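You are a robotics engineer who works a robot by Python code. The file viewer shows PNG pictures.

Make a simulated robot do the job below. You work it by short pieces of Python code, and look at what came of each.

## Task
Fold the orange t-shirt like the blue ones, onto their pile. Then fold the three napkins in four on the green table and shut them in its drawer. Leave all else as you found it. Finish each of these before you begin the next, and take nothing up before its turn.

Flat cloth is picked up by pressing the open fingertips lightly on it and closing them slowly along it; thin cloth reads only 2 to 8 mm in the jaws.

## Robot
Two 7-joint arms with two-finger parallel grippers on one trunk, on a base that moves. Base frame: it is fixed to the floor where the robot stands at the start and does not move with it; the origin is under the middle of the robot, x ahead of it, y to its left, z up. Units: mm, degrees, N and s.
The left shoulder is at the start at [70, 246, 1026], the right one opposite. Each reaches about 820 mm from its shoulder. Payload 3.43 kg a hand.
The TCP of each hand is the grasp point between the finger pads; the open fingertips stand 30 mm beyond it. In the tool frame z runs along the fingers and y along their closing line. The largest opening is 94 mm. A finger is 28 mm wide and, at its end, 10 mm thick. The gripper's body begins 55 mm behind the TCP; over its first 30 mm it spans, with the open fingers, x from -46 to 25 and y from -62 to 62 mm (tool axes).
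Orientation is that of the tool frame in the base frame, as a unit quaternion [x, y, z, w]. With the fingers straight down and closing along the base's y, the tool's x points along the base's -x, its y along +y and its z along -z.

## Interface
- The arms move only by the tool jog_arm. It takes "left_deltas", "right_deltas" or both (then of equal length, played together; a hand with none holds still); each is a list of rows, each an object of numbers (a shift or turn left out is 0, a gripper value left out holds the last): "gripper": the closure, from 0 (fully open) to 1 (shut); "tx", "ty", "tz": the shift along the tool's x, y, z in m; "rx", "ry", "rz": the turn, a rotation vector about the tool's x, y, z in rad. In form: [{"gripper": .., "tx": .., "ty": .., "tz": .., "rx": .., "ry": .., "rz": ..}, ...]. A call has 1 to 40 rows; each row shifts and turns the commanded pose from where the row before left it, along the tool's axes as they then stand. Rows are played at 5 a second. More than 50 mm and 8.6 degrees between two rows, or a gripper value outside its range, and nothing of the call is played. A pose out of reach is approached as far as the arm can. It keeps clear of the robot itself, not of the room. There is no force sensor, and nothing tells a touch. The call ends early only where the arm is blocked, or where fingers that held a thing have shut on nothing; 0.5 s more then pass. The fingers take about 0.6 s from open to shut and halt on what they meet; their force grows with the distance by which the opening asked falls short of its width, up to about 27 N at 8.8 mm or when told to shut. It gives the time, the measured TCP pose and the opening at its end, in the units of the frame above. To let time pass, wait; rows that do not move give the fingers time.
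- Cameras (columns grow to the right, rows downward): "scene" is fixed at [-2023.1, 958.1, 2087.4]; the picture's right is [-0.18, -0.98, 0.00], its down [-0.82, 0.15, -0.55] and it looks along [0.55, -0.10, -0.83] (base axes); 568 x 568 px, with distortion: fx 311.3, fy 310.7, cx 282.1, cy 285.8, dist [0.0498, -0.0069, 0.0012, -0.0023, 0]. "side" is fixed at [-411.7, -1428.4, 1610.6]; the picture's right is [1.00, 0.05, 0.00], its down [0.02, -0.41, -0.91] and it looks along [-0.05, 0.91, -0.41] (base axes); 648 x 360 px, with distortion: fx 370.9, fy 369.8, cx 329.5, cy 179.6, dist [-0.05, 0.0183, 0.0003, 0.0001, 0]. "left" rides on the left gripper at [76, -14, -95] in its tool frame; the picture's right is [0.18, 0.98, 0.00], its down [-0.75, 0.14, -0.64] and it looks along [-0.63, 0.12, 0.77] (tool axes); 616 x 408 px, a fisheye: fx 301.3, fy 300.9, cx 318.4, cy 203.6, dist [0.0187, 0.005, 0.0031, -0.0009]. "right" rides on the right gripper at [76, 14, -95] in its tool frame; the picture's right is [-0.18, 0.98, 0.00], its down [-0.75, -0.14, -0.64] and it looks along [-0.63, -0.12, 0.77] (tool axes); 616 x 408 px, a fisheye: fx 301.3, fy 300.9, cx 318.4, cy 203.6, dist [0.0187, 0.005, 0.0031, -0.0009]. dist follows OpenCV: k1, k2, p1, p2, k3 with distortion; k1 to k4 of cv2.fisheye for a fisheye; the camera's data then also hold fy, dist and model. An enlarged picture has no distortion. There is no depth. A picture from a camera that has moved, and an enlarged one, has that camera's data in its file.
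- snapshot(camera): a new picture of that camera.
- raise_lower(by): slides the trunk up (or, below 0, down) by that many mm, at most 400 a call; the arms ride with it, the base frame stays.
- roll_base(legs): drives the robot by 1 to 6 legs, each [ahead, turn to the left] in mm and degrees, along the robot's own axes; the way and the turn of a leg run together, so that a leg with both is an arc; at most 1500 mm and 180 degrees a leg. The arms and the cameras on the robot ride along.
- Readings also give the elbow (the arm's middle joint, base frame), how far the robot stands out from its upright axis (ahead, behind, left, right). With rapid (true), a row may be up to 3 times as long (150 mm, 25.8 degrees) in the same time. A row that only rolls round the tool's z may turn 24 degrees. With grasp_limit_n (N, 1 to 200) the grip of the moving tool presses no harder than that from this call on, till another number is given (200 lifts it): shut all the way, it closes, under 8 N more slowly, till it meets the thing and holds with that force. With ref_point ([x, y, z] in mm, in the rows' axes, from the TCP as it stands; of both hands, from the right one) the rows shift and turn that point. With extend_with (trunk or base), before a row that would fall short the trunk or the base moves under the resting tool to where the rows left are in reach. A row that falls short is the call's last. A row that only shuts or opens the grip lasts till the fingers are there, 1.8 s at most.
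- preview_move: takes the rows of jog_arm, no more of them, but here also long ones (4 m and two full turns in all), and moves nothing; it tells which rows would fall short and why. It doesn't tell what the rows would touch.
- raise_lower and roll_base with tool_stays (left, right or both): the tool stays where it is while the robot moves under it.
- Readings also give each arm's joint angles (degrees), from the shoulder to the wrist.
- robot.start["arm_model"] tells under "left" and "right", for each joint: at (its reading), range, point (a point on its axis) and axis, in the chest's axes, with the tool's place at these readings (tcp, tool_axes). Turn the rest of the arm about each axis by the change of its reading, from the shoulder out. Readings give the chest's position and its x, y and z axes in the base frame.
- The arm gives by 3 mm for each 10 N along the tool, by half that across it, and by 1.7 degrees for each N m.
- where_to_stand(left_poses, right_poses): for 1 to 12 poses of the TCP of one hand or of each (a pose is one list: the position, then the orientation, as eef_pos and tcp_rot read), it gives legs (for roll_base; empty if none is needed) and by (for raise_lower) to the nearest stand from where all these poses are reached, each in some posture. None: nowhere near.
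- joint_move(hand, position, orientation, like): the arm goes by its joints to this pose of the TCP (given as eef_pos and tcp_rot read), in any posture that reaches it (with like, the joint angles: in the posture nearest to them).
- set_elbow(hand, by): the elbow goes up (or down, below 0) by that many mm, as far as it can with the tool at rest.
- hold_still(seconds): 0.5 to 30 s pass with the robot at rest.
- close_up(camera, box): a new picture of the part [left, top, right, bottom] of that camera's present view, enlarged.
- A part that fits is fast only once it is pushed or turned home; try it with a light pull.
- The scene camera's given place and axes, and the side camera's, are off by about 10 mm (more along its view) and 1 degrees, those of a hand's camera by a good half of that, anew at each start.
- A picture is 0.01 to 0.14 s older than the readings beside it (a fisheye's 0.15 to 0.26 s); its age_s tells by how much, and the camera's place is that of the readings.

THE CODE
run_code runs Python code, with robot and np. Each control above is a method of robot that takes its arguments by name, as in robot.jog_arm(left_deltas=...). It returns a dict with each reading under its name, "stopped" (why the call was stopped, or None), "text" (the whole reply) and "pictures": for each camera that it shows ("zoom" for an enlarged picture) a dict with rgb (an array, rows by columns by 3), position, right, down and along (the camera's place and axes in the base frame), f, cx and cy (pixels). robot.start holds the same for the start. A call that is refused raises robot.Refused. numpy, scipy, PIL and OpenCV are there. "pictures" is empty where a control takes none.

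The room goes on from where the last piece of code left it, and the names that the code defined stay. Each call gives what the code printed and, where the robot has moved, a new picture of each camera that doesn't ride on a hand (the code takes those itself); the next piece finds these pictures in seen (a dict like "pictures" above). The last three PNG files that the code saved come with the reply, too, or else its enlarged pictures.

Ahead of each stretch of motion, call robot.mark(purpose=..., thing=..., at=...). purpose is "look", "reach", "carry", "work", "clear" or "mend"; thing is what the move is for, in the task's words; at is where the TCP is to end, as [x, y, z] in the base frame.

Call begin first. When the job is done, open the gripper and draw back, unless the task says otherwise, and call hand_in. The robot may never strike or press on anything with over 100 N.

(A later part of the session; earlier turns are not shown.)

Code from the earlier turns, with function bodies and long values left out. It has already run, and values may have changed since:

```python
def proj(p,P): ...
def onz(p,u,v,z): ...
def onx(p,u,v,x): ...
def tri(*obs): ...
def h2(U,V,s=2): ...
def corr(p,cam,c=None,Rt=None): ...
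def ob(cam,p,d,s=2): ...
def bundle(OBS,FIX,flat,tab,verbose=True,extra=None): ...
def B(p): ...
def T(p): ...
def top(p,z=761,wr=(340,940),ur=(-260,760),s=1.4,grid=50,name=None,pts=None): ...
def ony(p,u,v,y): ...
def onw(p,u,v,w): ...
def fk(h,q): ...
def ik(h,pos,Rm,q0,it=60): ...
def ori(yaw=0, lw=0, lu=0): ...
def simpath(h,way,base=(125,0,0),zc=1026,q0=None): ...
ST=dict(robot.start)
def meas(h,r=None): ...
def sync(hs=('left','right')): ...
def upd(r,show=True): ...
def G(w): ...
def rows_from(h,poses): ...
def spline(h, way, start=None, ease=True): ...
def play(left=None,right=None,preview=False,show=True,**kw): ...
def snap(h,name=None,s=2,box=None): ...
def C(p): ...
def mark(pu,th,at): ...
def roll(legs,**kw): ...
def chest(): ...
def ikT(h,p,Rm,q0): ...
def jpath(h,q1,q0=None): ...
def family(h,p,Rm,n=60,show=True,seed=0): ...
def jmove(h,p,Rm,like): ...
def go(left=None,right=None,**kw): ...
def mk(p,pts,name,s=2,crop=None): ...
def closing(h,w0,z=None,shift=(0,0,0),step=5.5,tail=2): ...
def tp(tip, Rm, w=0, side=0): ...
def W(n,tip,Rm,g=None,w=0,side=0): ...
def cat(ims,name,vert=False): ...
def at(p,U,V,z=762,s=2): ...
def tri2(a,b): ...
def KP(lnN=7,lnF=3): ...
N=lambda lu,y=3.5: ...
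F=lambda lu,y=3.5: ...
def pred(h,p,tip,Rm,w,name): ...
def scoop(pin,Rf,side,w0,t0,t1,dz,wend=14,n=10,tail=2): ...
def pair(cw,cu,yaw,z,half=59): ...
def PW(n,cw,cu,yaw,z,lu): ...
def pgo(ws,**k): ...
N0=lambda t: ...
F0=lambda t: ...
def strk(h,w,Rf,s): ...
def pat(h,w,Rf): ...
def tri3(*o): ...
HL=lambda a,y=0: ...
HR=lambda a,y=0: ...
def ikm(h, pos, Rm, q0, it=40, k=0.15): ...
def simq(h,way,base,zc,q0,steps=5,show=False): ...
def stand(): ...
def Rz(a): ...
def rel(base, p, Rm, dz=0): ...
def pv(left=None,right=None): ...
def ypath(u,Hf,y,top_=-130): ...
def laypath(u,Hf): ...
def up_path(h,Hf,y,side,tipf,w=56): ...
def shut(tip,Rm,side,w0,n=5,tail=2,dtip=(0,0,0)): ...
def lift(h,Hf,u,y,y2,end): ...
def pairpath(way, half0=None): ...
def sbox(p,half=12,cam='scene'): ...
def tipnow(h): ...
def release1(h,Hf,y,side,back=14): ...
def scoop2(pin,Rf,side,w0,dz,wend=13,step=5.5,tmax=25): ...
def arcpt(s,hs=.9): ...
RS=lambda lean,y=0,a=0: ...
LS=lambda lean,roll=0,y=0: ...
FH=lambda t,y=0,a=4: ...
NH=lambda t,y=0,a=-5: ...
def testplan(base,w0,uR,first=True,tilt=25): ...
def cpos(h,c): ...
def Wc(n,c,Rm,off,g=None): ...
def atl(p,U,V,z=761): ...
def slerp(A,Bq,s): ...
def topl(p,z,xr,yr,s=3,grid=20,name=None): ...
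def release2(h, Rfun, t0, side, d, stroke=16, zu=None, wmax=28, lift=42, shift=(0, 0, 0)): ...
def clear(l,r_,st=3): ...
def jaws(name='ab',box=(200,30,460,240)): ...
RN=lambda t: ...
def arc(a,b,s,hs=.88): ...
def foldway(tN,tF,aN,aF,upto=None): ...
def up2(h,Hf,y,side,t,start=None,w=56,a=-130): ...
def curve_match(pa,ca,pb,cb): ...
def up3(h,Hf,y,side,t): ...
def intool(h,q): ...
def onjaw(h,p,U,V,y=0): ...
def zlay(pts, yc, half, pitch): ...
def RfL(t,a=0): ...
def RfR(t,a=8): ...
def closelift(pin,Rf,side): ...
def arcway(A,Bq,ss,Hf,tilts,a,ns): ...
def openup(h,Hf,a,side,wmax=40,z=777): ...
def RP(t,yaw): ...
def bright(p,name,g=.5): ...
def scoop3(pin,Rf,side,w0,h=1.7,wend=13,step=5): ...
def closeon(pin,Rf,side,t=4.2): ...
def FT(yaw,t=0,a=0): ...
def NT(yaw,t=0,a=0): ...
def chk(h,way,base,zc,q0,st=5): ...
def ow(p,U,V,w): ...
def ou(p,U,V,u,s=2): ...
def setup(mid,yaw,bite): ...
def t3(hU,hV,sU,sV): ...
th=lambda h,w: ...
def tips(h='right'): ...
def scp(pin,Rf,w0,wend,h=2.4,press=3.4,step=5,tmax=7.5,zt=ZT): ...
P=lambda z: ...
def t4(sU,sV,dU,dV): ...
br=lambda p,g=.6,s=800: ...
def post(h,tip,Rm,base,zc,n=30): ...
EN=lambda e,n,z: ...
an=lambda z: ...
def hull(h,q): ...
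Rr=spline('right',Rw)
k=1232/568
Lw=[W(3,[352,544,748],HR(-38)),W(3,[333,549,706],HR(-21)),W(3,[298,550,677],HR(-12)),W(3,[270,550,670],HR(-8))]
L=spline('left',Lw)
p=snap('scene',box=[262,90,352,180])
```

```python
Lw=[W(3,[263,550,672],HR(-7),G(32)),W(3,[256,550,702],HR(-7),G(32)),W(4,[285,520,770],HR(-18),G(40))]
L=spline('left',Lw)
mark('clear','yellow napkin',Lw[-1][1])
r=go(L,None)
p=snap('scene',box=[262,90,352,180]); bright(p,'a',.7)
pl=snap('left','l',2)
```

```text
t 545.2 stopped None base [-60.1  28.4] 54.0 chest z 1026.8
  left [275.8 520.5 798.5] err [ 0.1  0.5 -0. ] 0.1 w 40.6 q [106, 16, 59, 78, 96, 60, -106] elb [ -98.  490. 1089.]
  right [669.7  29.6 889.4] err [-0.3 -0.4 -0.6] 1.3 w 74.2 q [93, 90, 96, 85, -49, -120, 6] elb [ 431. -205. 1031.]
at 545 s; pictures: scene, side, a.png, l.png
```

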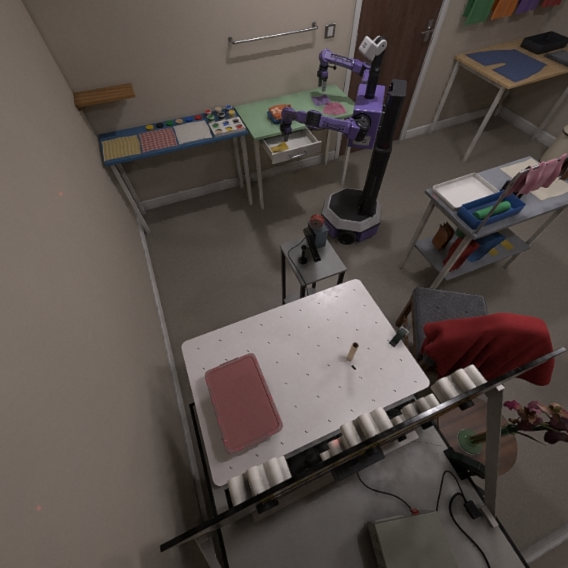

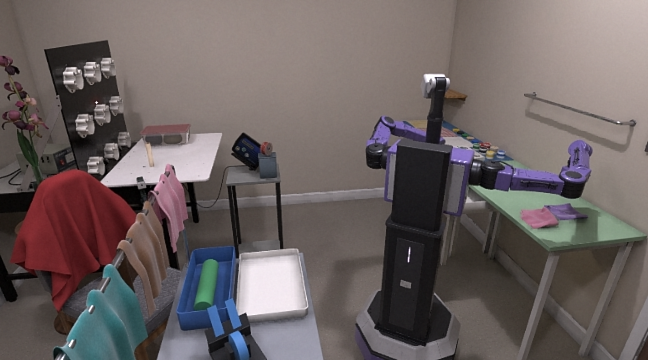

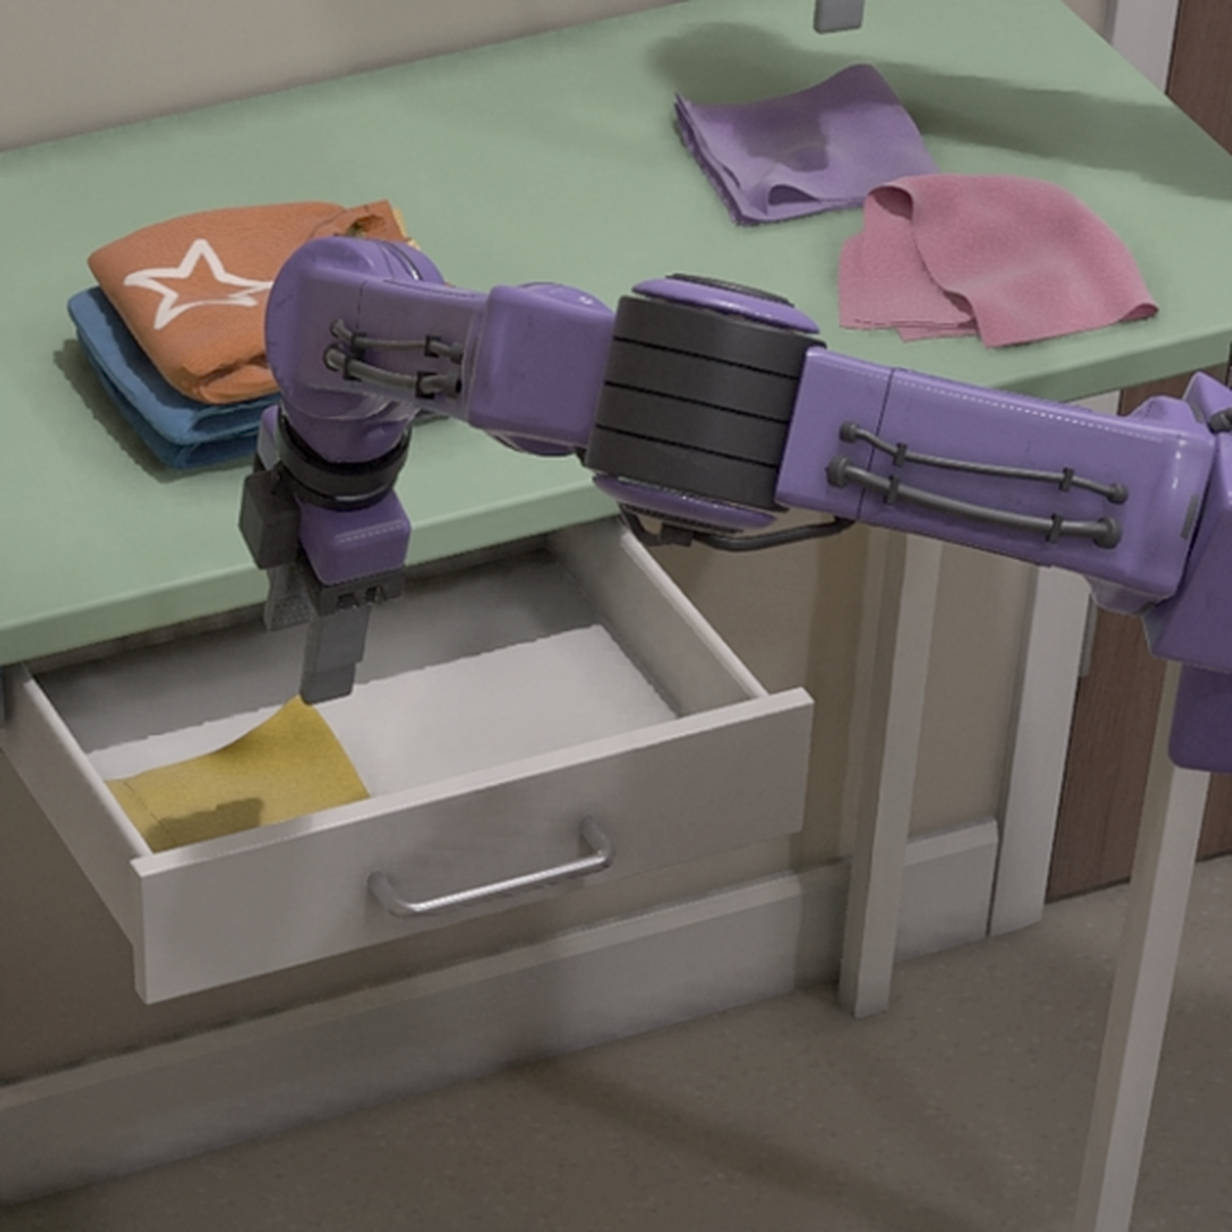

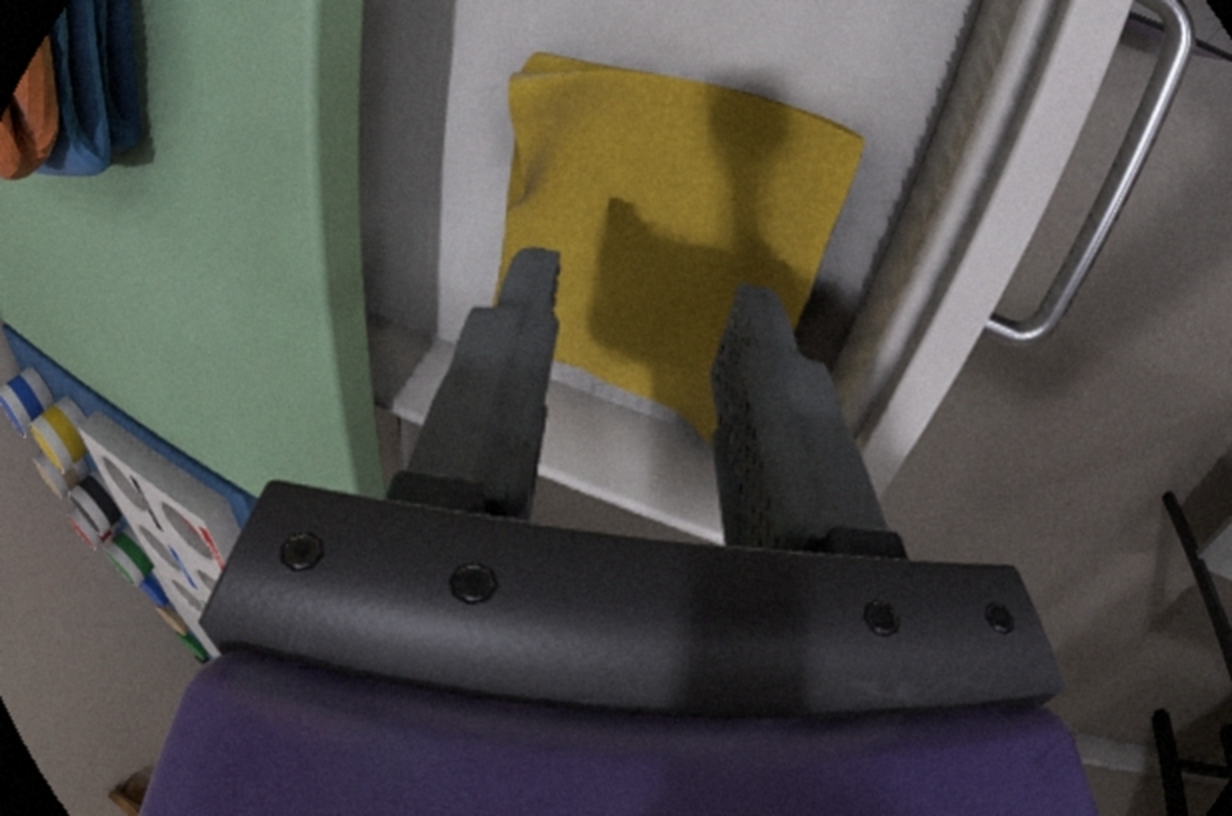

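```python
print('yellow',[at(pl,*q,664).round().tolist() for q in [(535,52),(863,137),(512,78),(555,362),(712,440)]])
pr=snap('right','r',2)
top(C(pr),764,(400,820),(-150,250),2.5,50,'t1')
ps=snap('scene',box=[300,85,355,140])
top(C(ps),764,(400,820),(-150,250),2.5,50,'t2')
```

```text
yellow [[373.0, 480.0, 664.0], [242.0, 480.0, 664.0], [382.0, 493.0, 664.0], [344.0, 625.0, 664.0], [258.0, 638.0, 664.0]]
at 545 s; pictures: r.png, t1.png, t2.png
```

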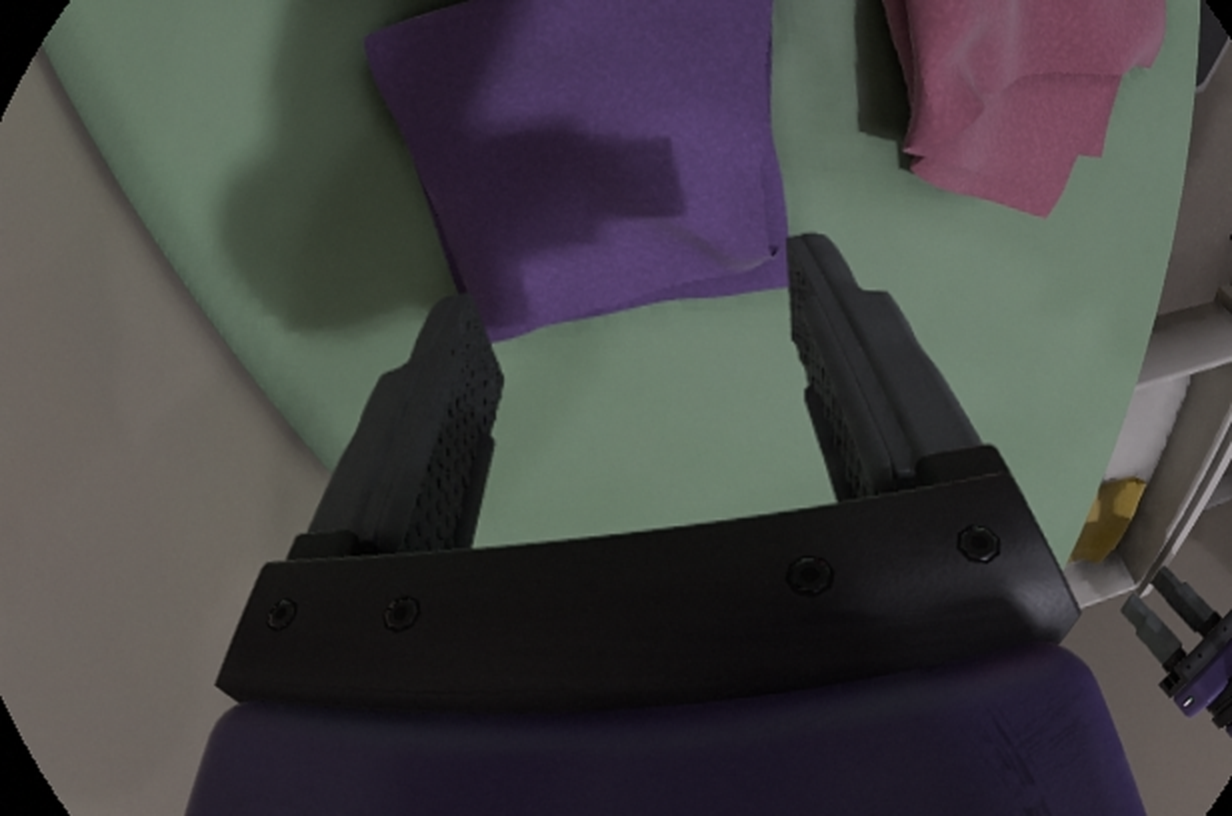

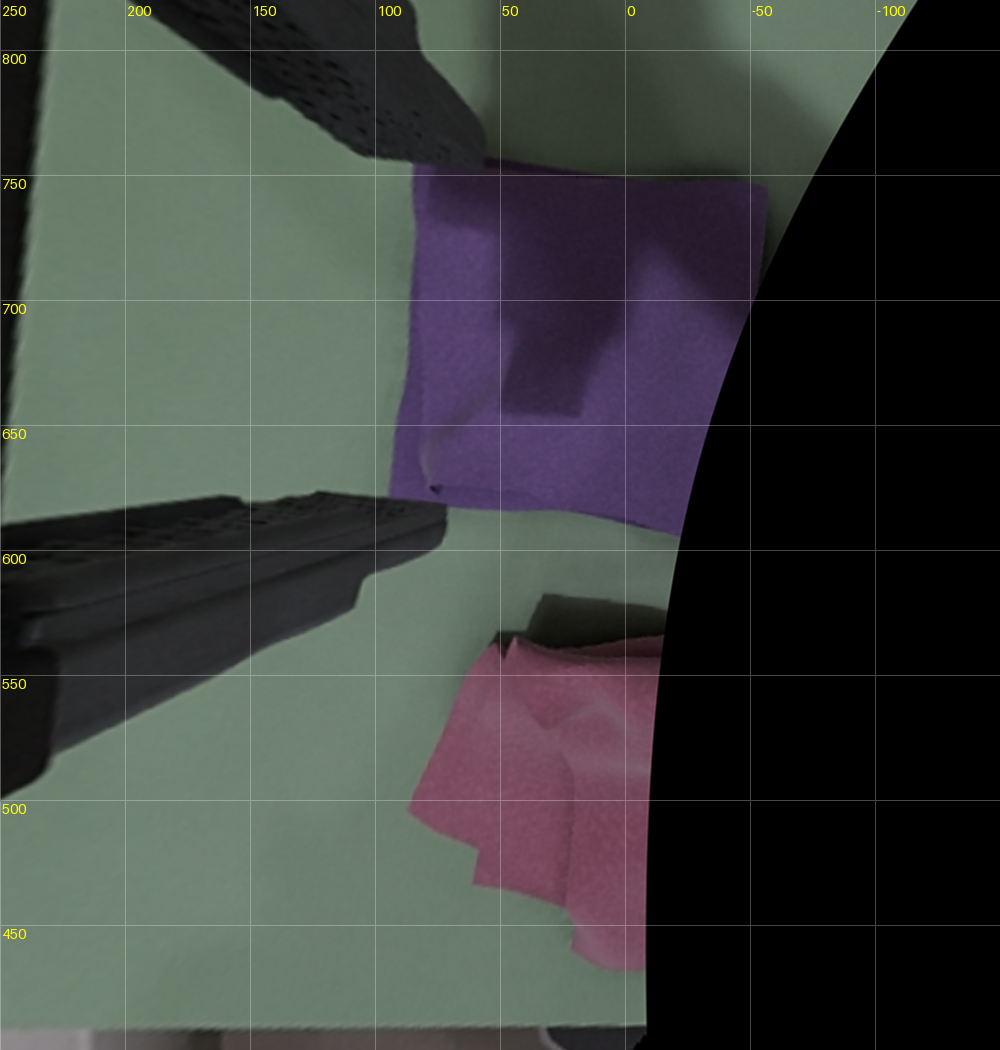

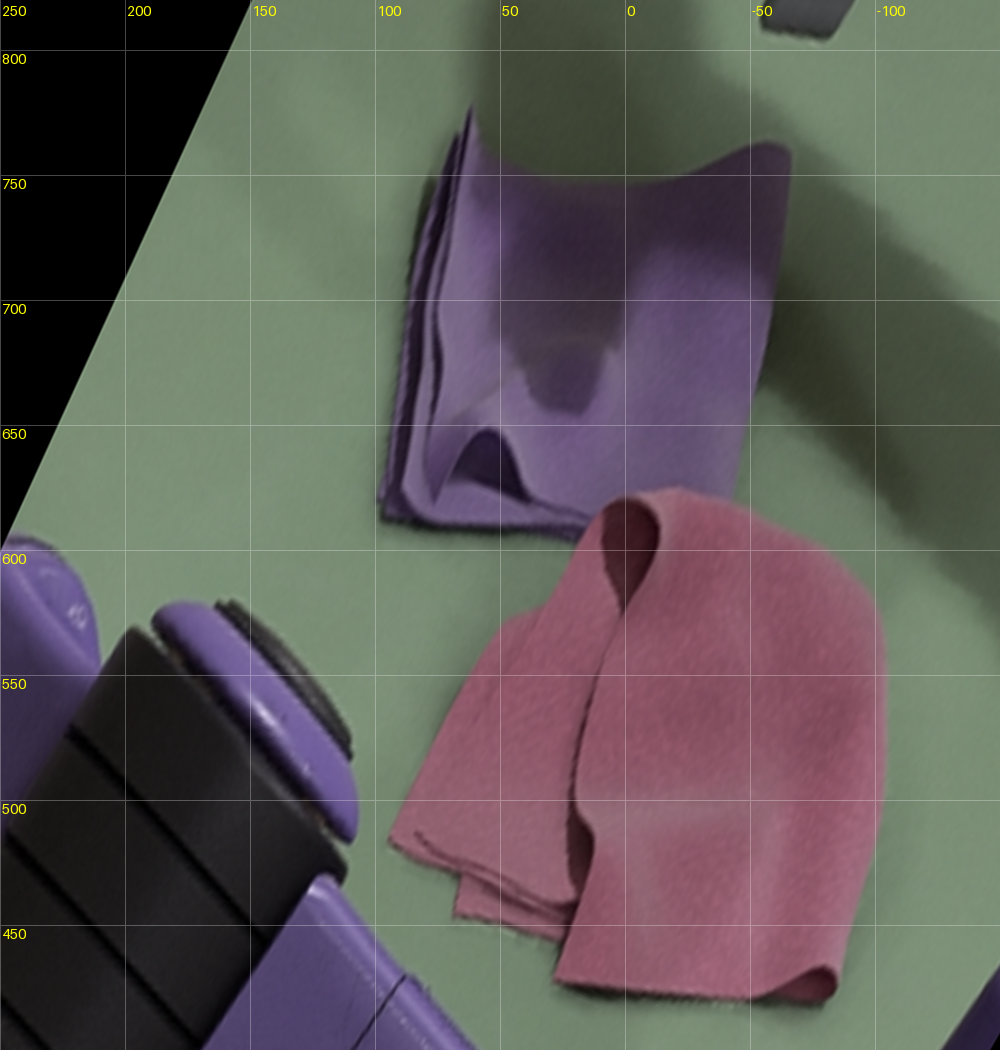

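```python
Lw=[W(5,[335,390,785],HR(-42),G(46)),W(4,[355,250,780],HR(-60),G(50)),W(3,[362,188,770],HR(-72),G(50)),W(4,[390,182,763],HR(-84),G(50))]
L=spline('left',Lw)
Rw=[W(8,[680,26,769],FT(-96))]
Rr=spline('right',Rw)
print(simq('left',[(w[1],w[2]) for w in Lw],stand(),1025,ST['left_joint angles'],5,True))
for p_,R_,g_ in L:
    loc=np.array([(x,y,z) for x in(-46,25) for y in(-62,62) for z in(-55,-110)])
    P_=p_+loc@R_.T
    print((p_+30*R_[:,2]).round(), 'umax',P_[:,1].max().round(),'zmin',P_[:,2].min().round(),'lower tip',(p_+R_@[0,35,30]).round())
r=play(L,Rr,preview=True)
```

```text
left [315. 390. 807.] err 0.2 [104.  17.  63. 101.  58.  35. -51.] marg 40.0 2 elbow [-103.  491. 1083.] wrist [188. 390. 949.]
left [329. 250. 795.] err 0.1 [ 87.   9.  70. 110.  -1.  55. -18.] marg 32.0 2 elbow [-61. 474. 998.] wrist [165. 250. 890.]
left [333. 188. 779.] err 0.0 [ 68.   4.  73. 108. -29.  63. -18.] marg 27.0 2 elbow [-56. 441. 909.] wrist [153. 188. 838.]
left [360. 182. 766.] err 0.0 [ 56.   2.  76.  97. -51.  56.  -8.] marg 25.0 2 elbow [-66. 410. 855.] wrist [171. 182. 786.]
(np.float64(0.1754016276102402), np.float64(25.231534639757527), array([ 55.5,   2.2,  75.8,  96.9, -51.2,  55.6,  -8.3]))
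[293. 506. 773.] umax 552.0 zmin 827.0 lower tip [261. 506. 759.]
[304. 483. 776.] umax 529.0 zmin 823.0 lower tip [273. 483. 760.]
[316. 453. 780.] umax 499.0 zmin 818.0 lower tip [286. 453. 761.]
[327. 421. 783.] umax 467.0 zmin 813.0 lower tip [299. 421. 762.]
[335. 390. 785.] umax 436.0 zmin 807.0 lower tip [309. 390. 762.]
[341. 356. 785.] umax 402.0 zmin 799.0 lower tip [317. 356. 760.]
[347. 318. 784.] umax 364.0 zmin 790.0 lower tip [325. 318. 757.]
[351. 281. 782.] umax 327.0 zmin 779.0 lower tip [331. 281. 753.]
[355. 250. 780.] umax 296.0 zmin 769.0 lower tip [338. 250. 750.]
[358. 223. 777.] umax 269.0 zmin 758.0 lower tip [342. 223. 745.]
[360. 200. 773.] umax 246.0 zmin 747.0 lower tip [346. 200. 741.]
[362. 188. 770.] umax 234.0 zmin 737.0 lower tip [351. 188. 737.]
[367. 185. 767.] umax 231.0 zmin 729.0 lower tip [358. 185. 733.]
[376. 184. 765.] umax 230.0 zmin 722.0 lower tip [369. 184. 730.]
[385. 182. 763.] umax 228.0 zmin 715.0 lower tip [379. 182. 728.]
[390. 182. 763.] umax 228.0 zmin 710.0 lower tip [386. 182. 728.]
left_deltas 16 rows, max 38.5 4.8
right_deltas 16 rows, max 15.2 0.0
every row is in reach
at 545 s; pictures: scene, side
```

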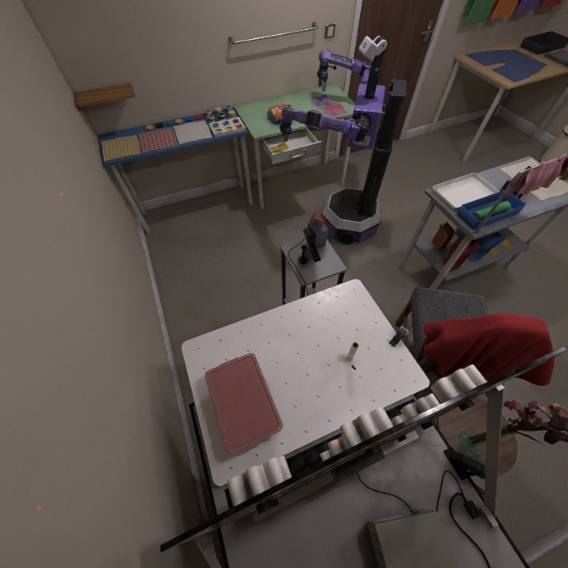

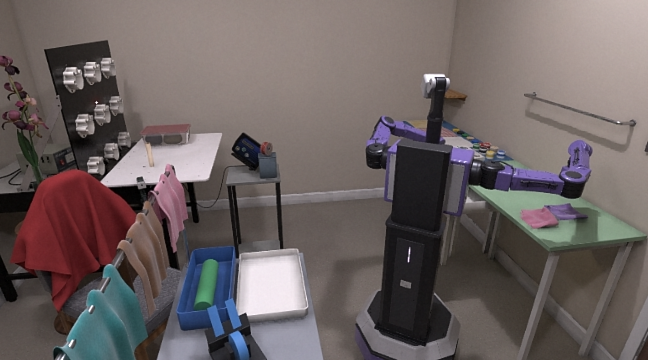

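```python
mark('reach','purple napkin',Rw[-1][1])
r=go(L,Rr)
print(tips('right'))
pr=snap('right','r',2)
p=snap('scene',box=[262,90,352,180]); bright(p,'a',.7)
```

```text
t 548.9 stopped None base [-60.1  28.4] 54.0 chest z 1026.0
  left [359.8 181.6 765.2] err [-0.4 -0.4 -0.9] 0.4 w 49.6 q [70, -4, 64, 96, -49, 66, 3] elb [-26. 420. 915.]
  right [679.7  27.8 798.5] err [-0.3  1.8 -0.5] 1.3 w 74.2 q [87, 89, 87, 83, -58, -100, -6] elb [ 433. -201. 1023.]
(array([716.7,  24.6, 768.5]), array([637.9,  32.8, 768.6]))
at 549 s; pictures: scene, side, r.png, a.png
```

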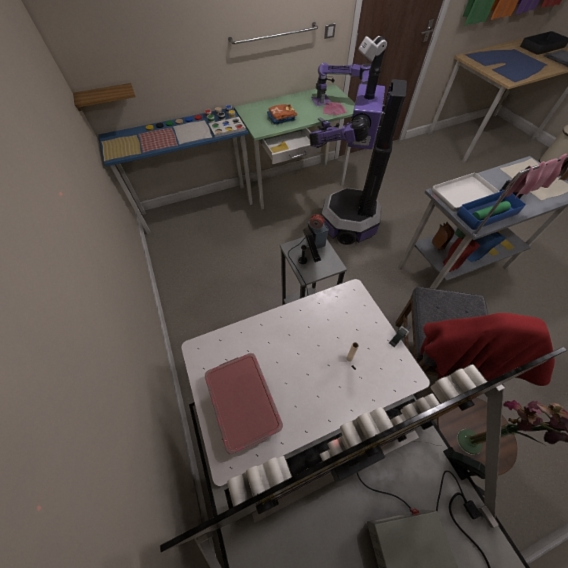

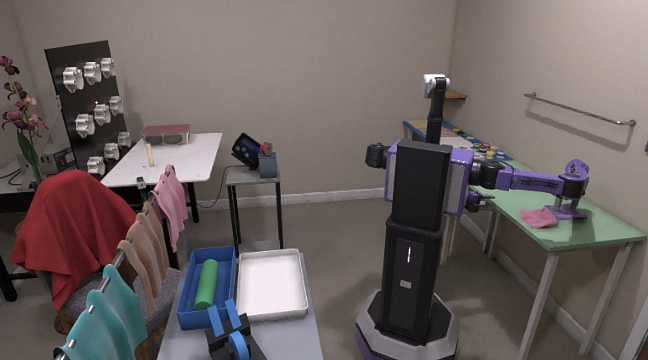

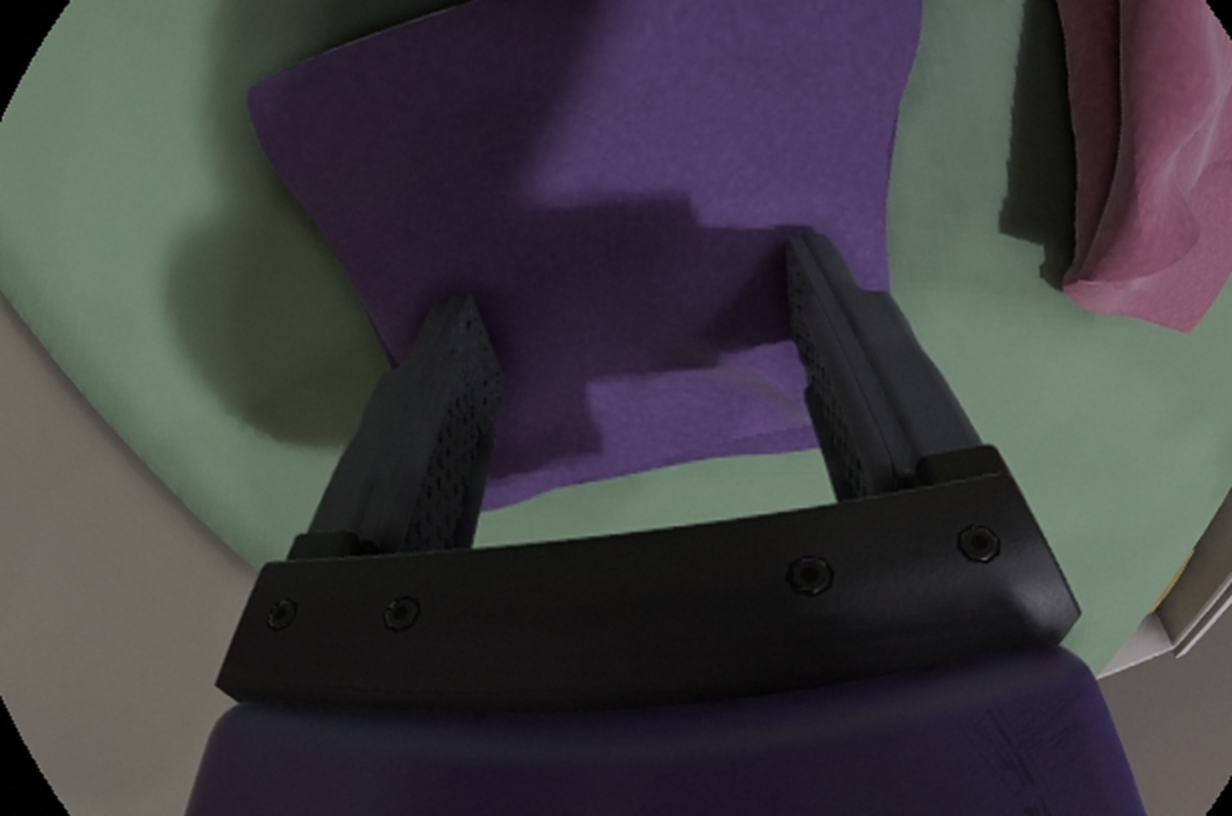

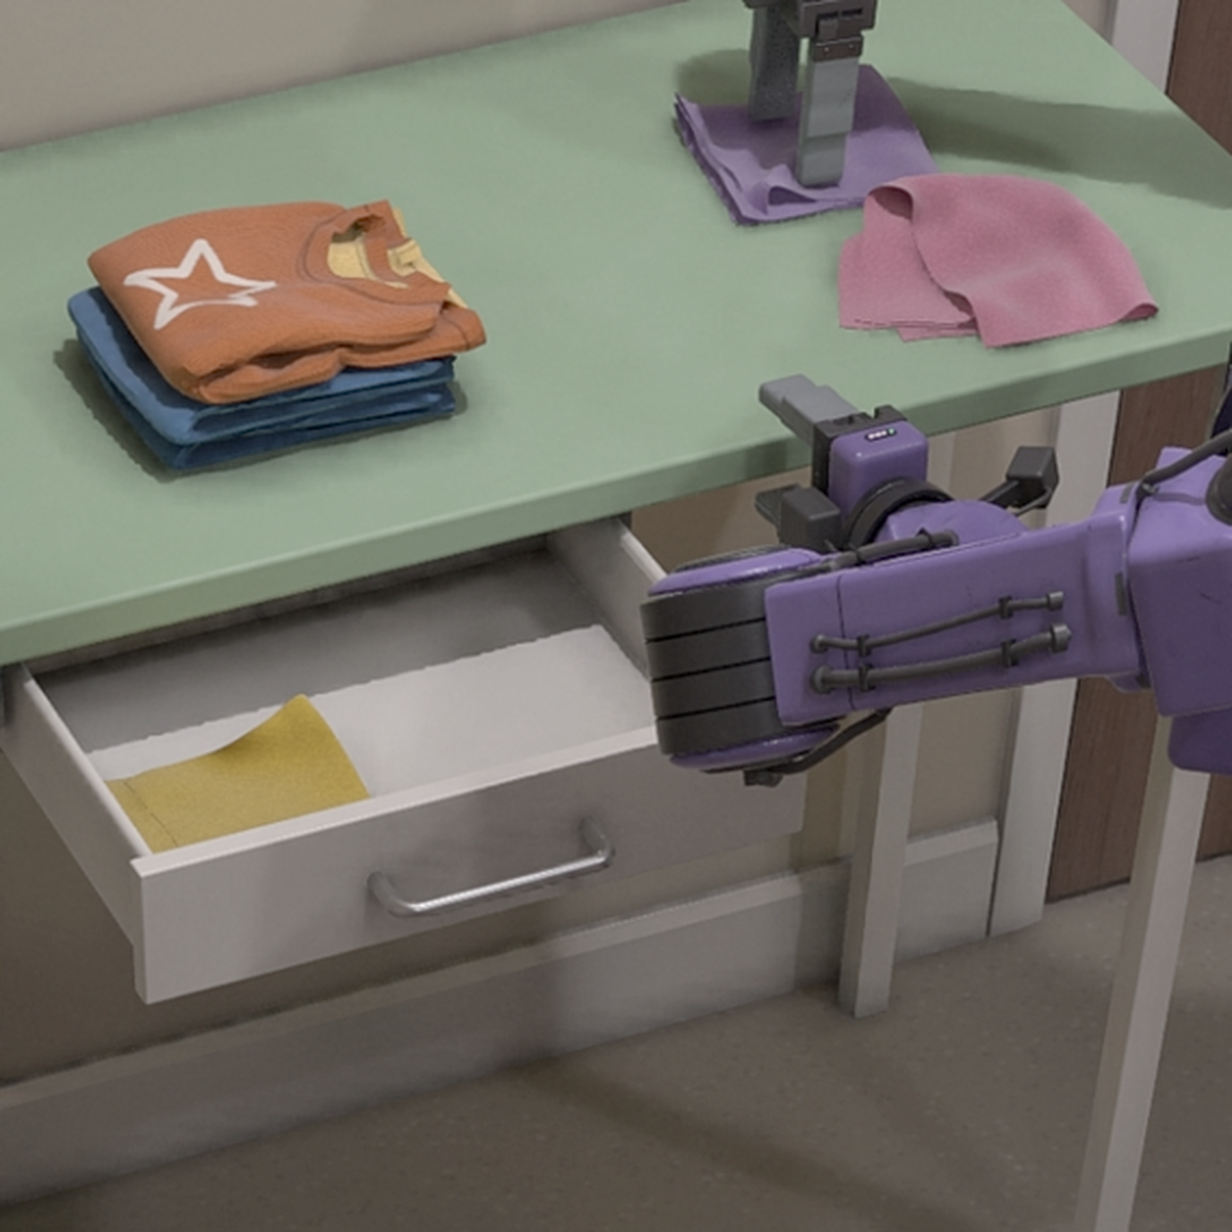

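```python
zc=759.0
Rw=[W(2,[680,26,zc],FT(-96)),W(1,[680,26,zc],FT(-96)),W(7,[684,120,zc],FT(-120))]
Rr=spline('right',Rw)
mark('carry','purple napkin',tp([440,176,zc],FT(-181)))
r=go(None,Rr)
print(tips('right'))
pr=snap('right','r',2)
p=snap('scene',box=[262,90,352,180]); bright(p,'a',.7)
```

```text
t 551.5 stopped None base [-60.1  28.4] 54.0 chest z 1026.0
  left [359.3 181.6 765.8] err [-0.9 -0.4 -0.3] 0.3 w 49.6 q [70, -4, 64, 97, -49, 66, 3] elb [-26. 420. 915.]
  right [683.4 121.6 793. ] err [-0.6  1.6  4. ] 1.0 w 74.2 q [89, 74, 84, 73, -57, -99, 23] elb [ 461. -130. 1021.]
(array([715.5, 103.6, 762.7]), array([646.8, 143. , 763.4]))
at 551 s; pictures: scene, side, r.png, a.png
```

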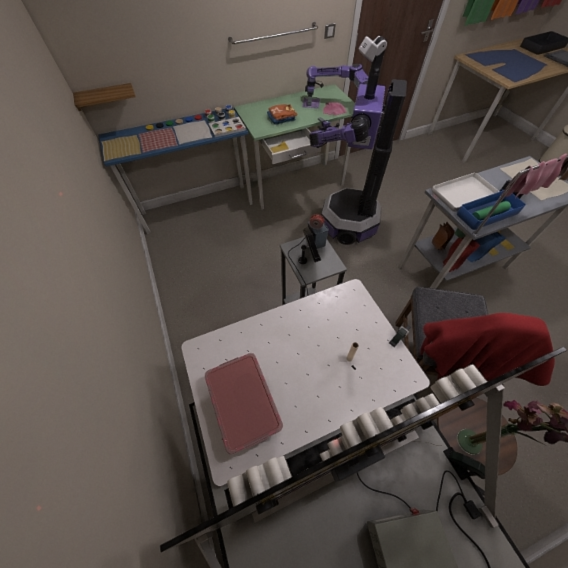

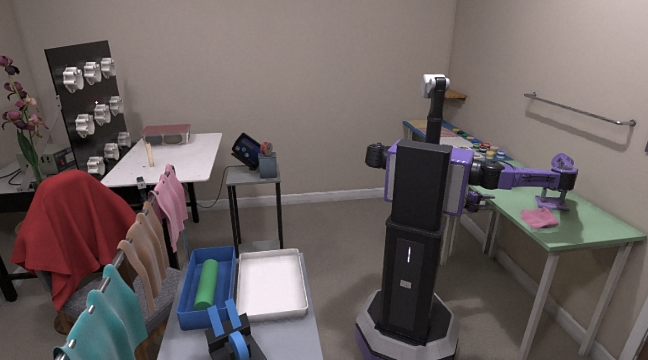

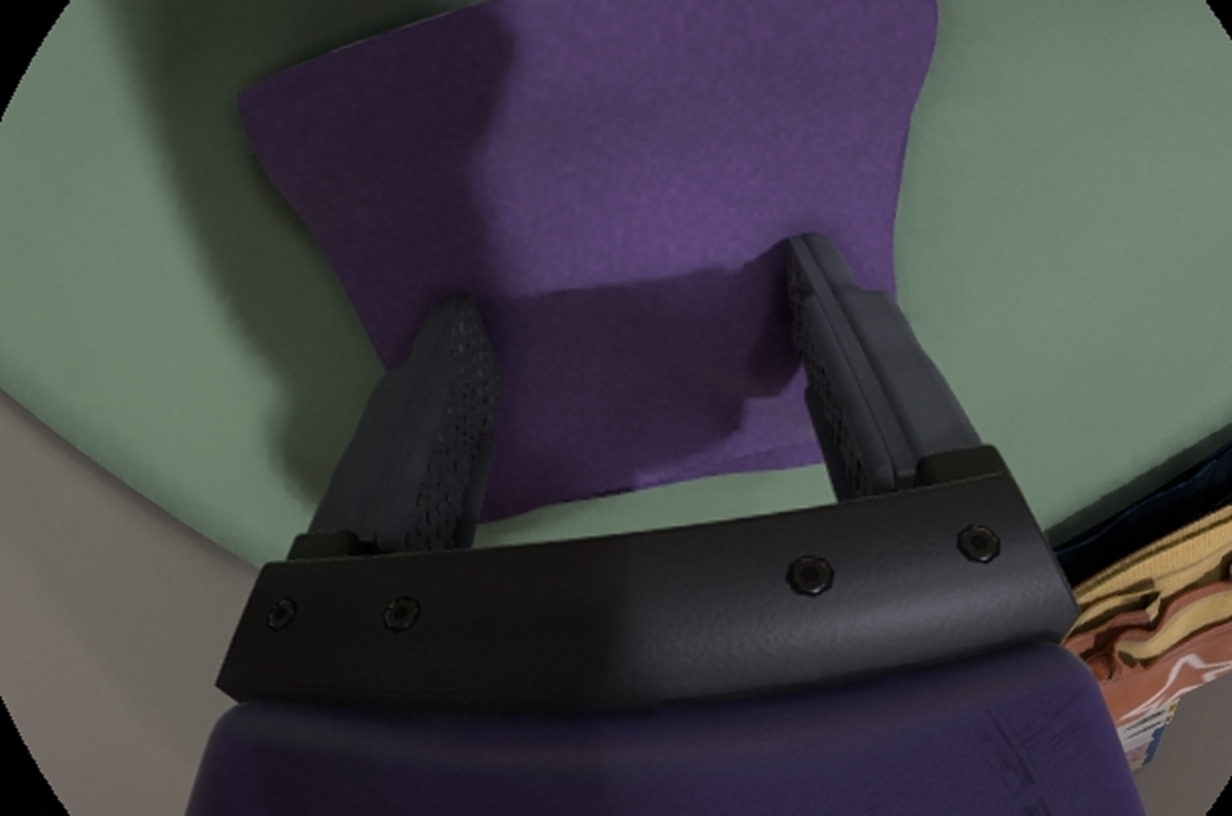

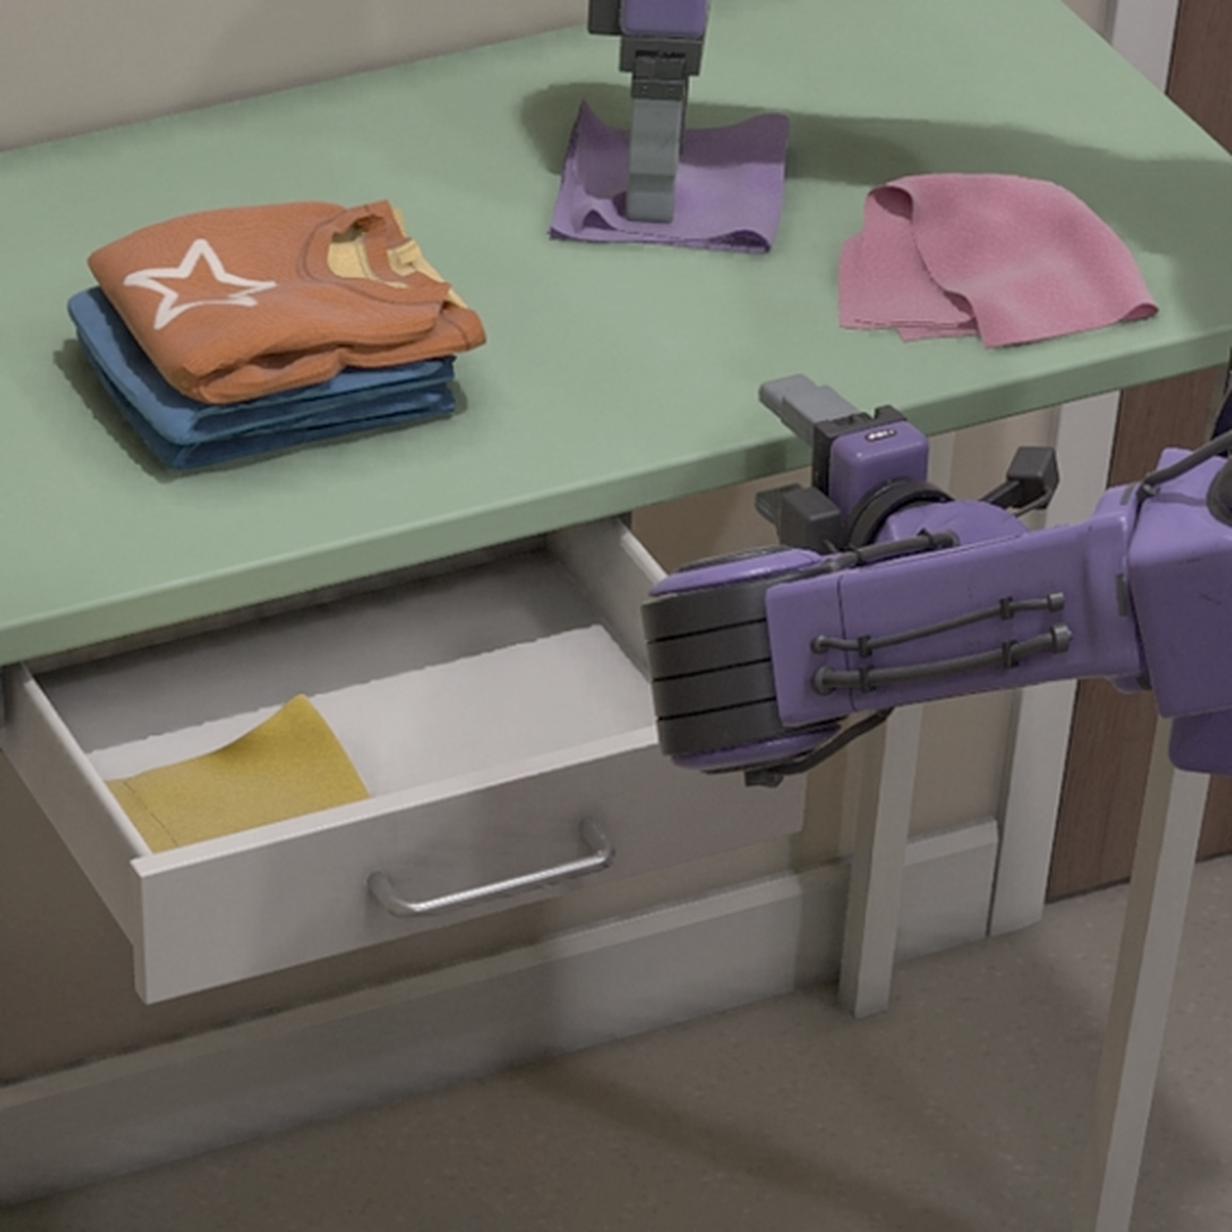

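```python
pc,Rm=meas('right')
for q,z in[((240,97),772),((350,45),768),((480,2),768),((935,20),765),((482,520),765),((820,462),764)]:
    x=at(pr,*q,z); print(x.round(), (Rm.T@(x-pc)).round()[:2])
Rw=[W(7,[655,186,zc],FT(-152)),W(6,[575,194,zc],FT(-177)),W(5,[490,186,zc],FT(-181))]
print(simq('right',[(w[1],w[2]) for w in Rw],stand(),1025,ST['right_joint angles'],5,True))
```

```text
[705.  21. 772.] [ 77. -69.]
[682.  33. 768.] [ 78. -43.]
[658.  47. 768.] [ 78. -15.]
[590. 105. 765.] [61. 73.]
[774. 148. 765.] [-68. -66.]
[675. 199. 764.] [-63.  45.]
right [655. 186. 789.] err 0.0 [ 91.  66.  80.  73. -57. -99.  63.] marg 65.0 6 elbow [ 470.  -91. 1024.] wrist [655. 186. 979.]
right [575. 194. 789.] err 0.0 [ 95.  72.  77.  94. -59. -98. 103.] marg 50.0 4 elbow [ 465. -119. 1029.] wrist [575. 194. 979.]
right [490. 186. 789.] err 0.0 [ 97.  77.  75. 112. -62. -98. 121.] marg 32.0 4 elbow [ 459. -145. 1029.] wrist [490. 186. 979.]
(np.float64(0.0013524475111340315), np.float64(31.559147242756453), array([ 96.7,  76.6,  75. , 112.4, -61.9, -98. , 120.7]))
at 551 s; pictures: none, as the robot has not moved
```

```python
Rw=[W(7,[655,184,zc],FT(-152)),W(6,[575,192,zc],FT(-177)),W(4,[500,185,zc],FT(-181)),W(5,[440,179,zc],FT(-181))]
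Rr=spline('right',Rw)
r=go(None,Rr)
print(tips('right'))
pr=snap('right','r',2); pl=snap('left','l',2)
p=snap('scene',box=[262,90,352,180]); bright(p,'a',.7)
```

```text
t 556.3 stopped None base [-60.1  28.4] 54.0 chest z 1026.0
  left [359.7 182.  766. ] err [-0.5  0.  -0.1] 0.3 w 49.6 q [70, -4, 64, 97, -49, 66, 3] elb [-26. 421. 915.]
  right [440.2 180.8 793.1] err [0.2 1.8 4.1] 1.0 w 74.2 q [96, 79, 76, 123, -64, -98, 129] elb [ 453. -155. 1028.]
(array([439.6, 144.3, 762.4]), array([441.2, 223.4, 763.9]))
at 556 s; pictures: scene, side, r.png, l.png, a.png
```

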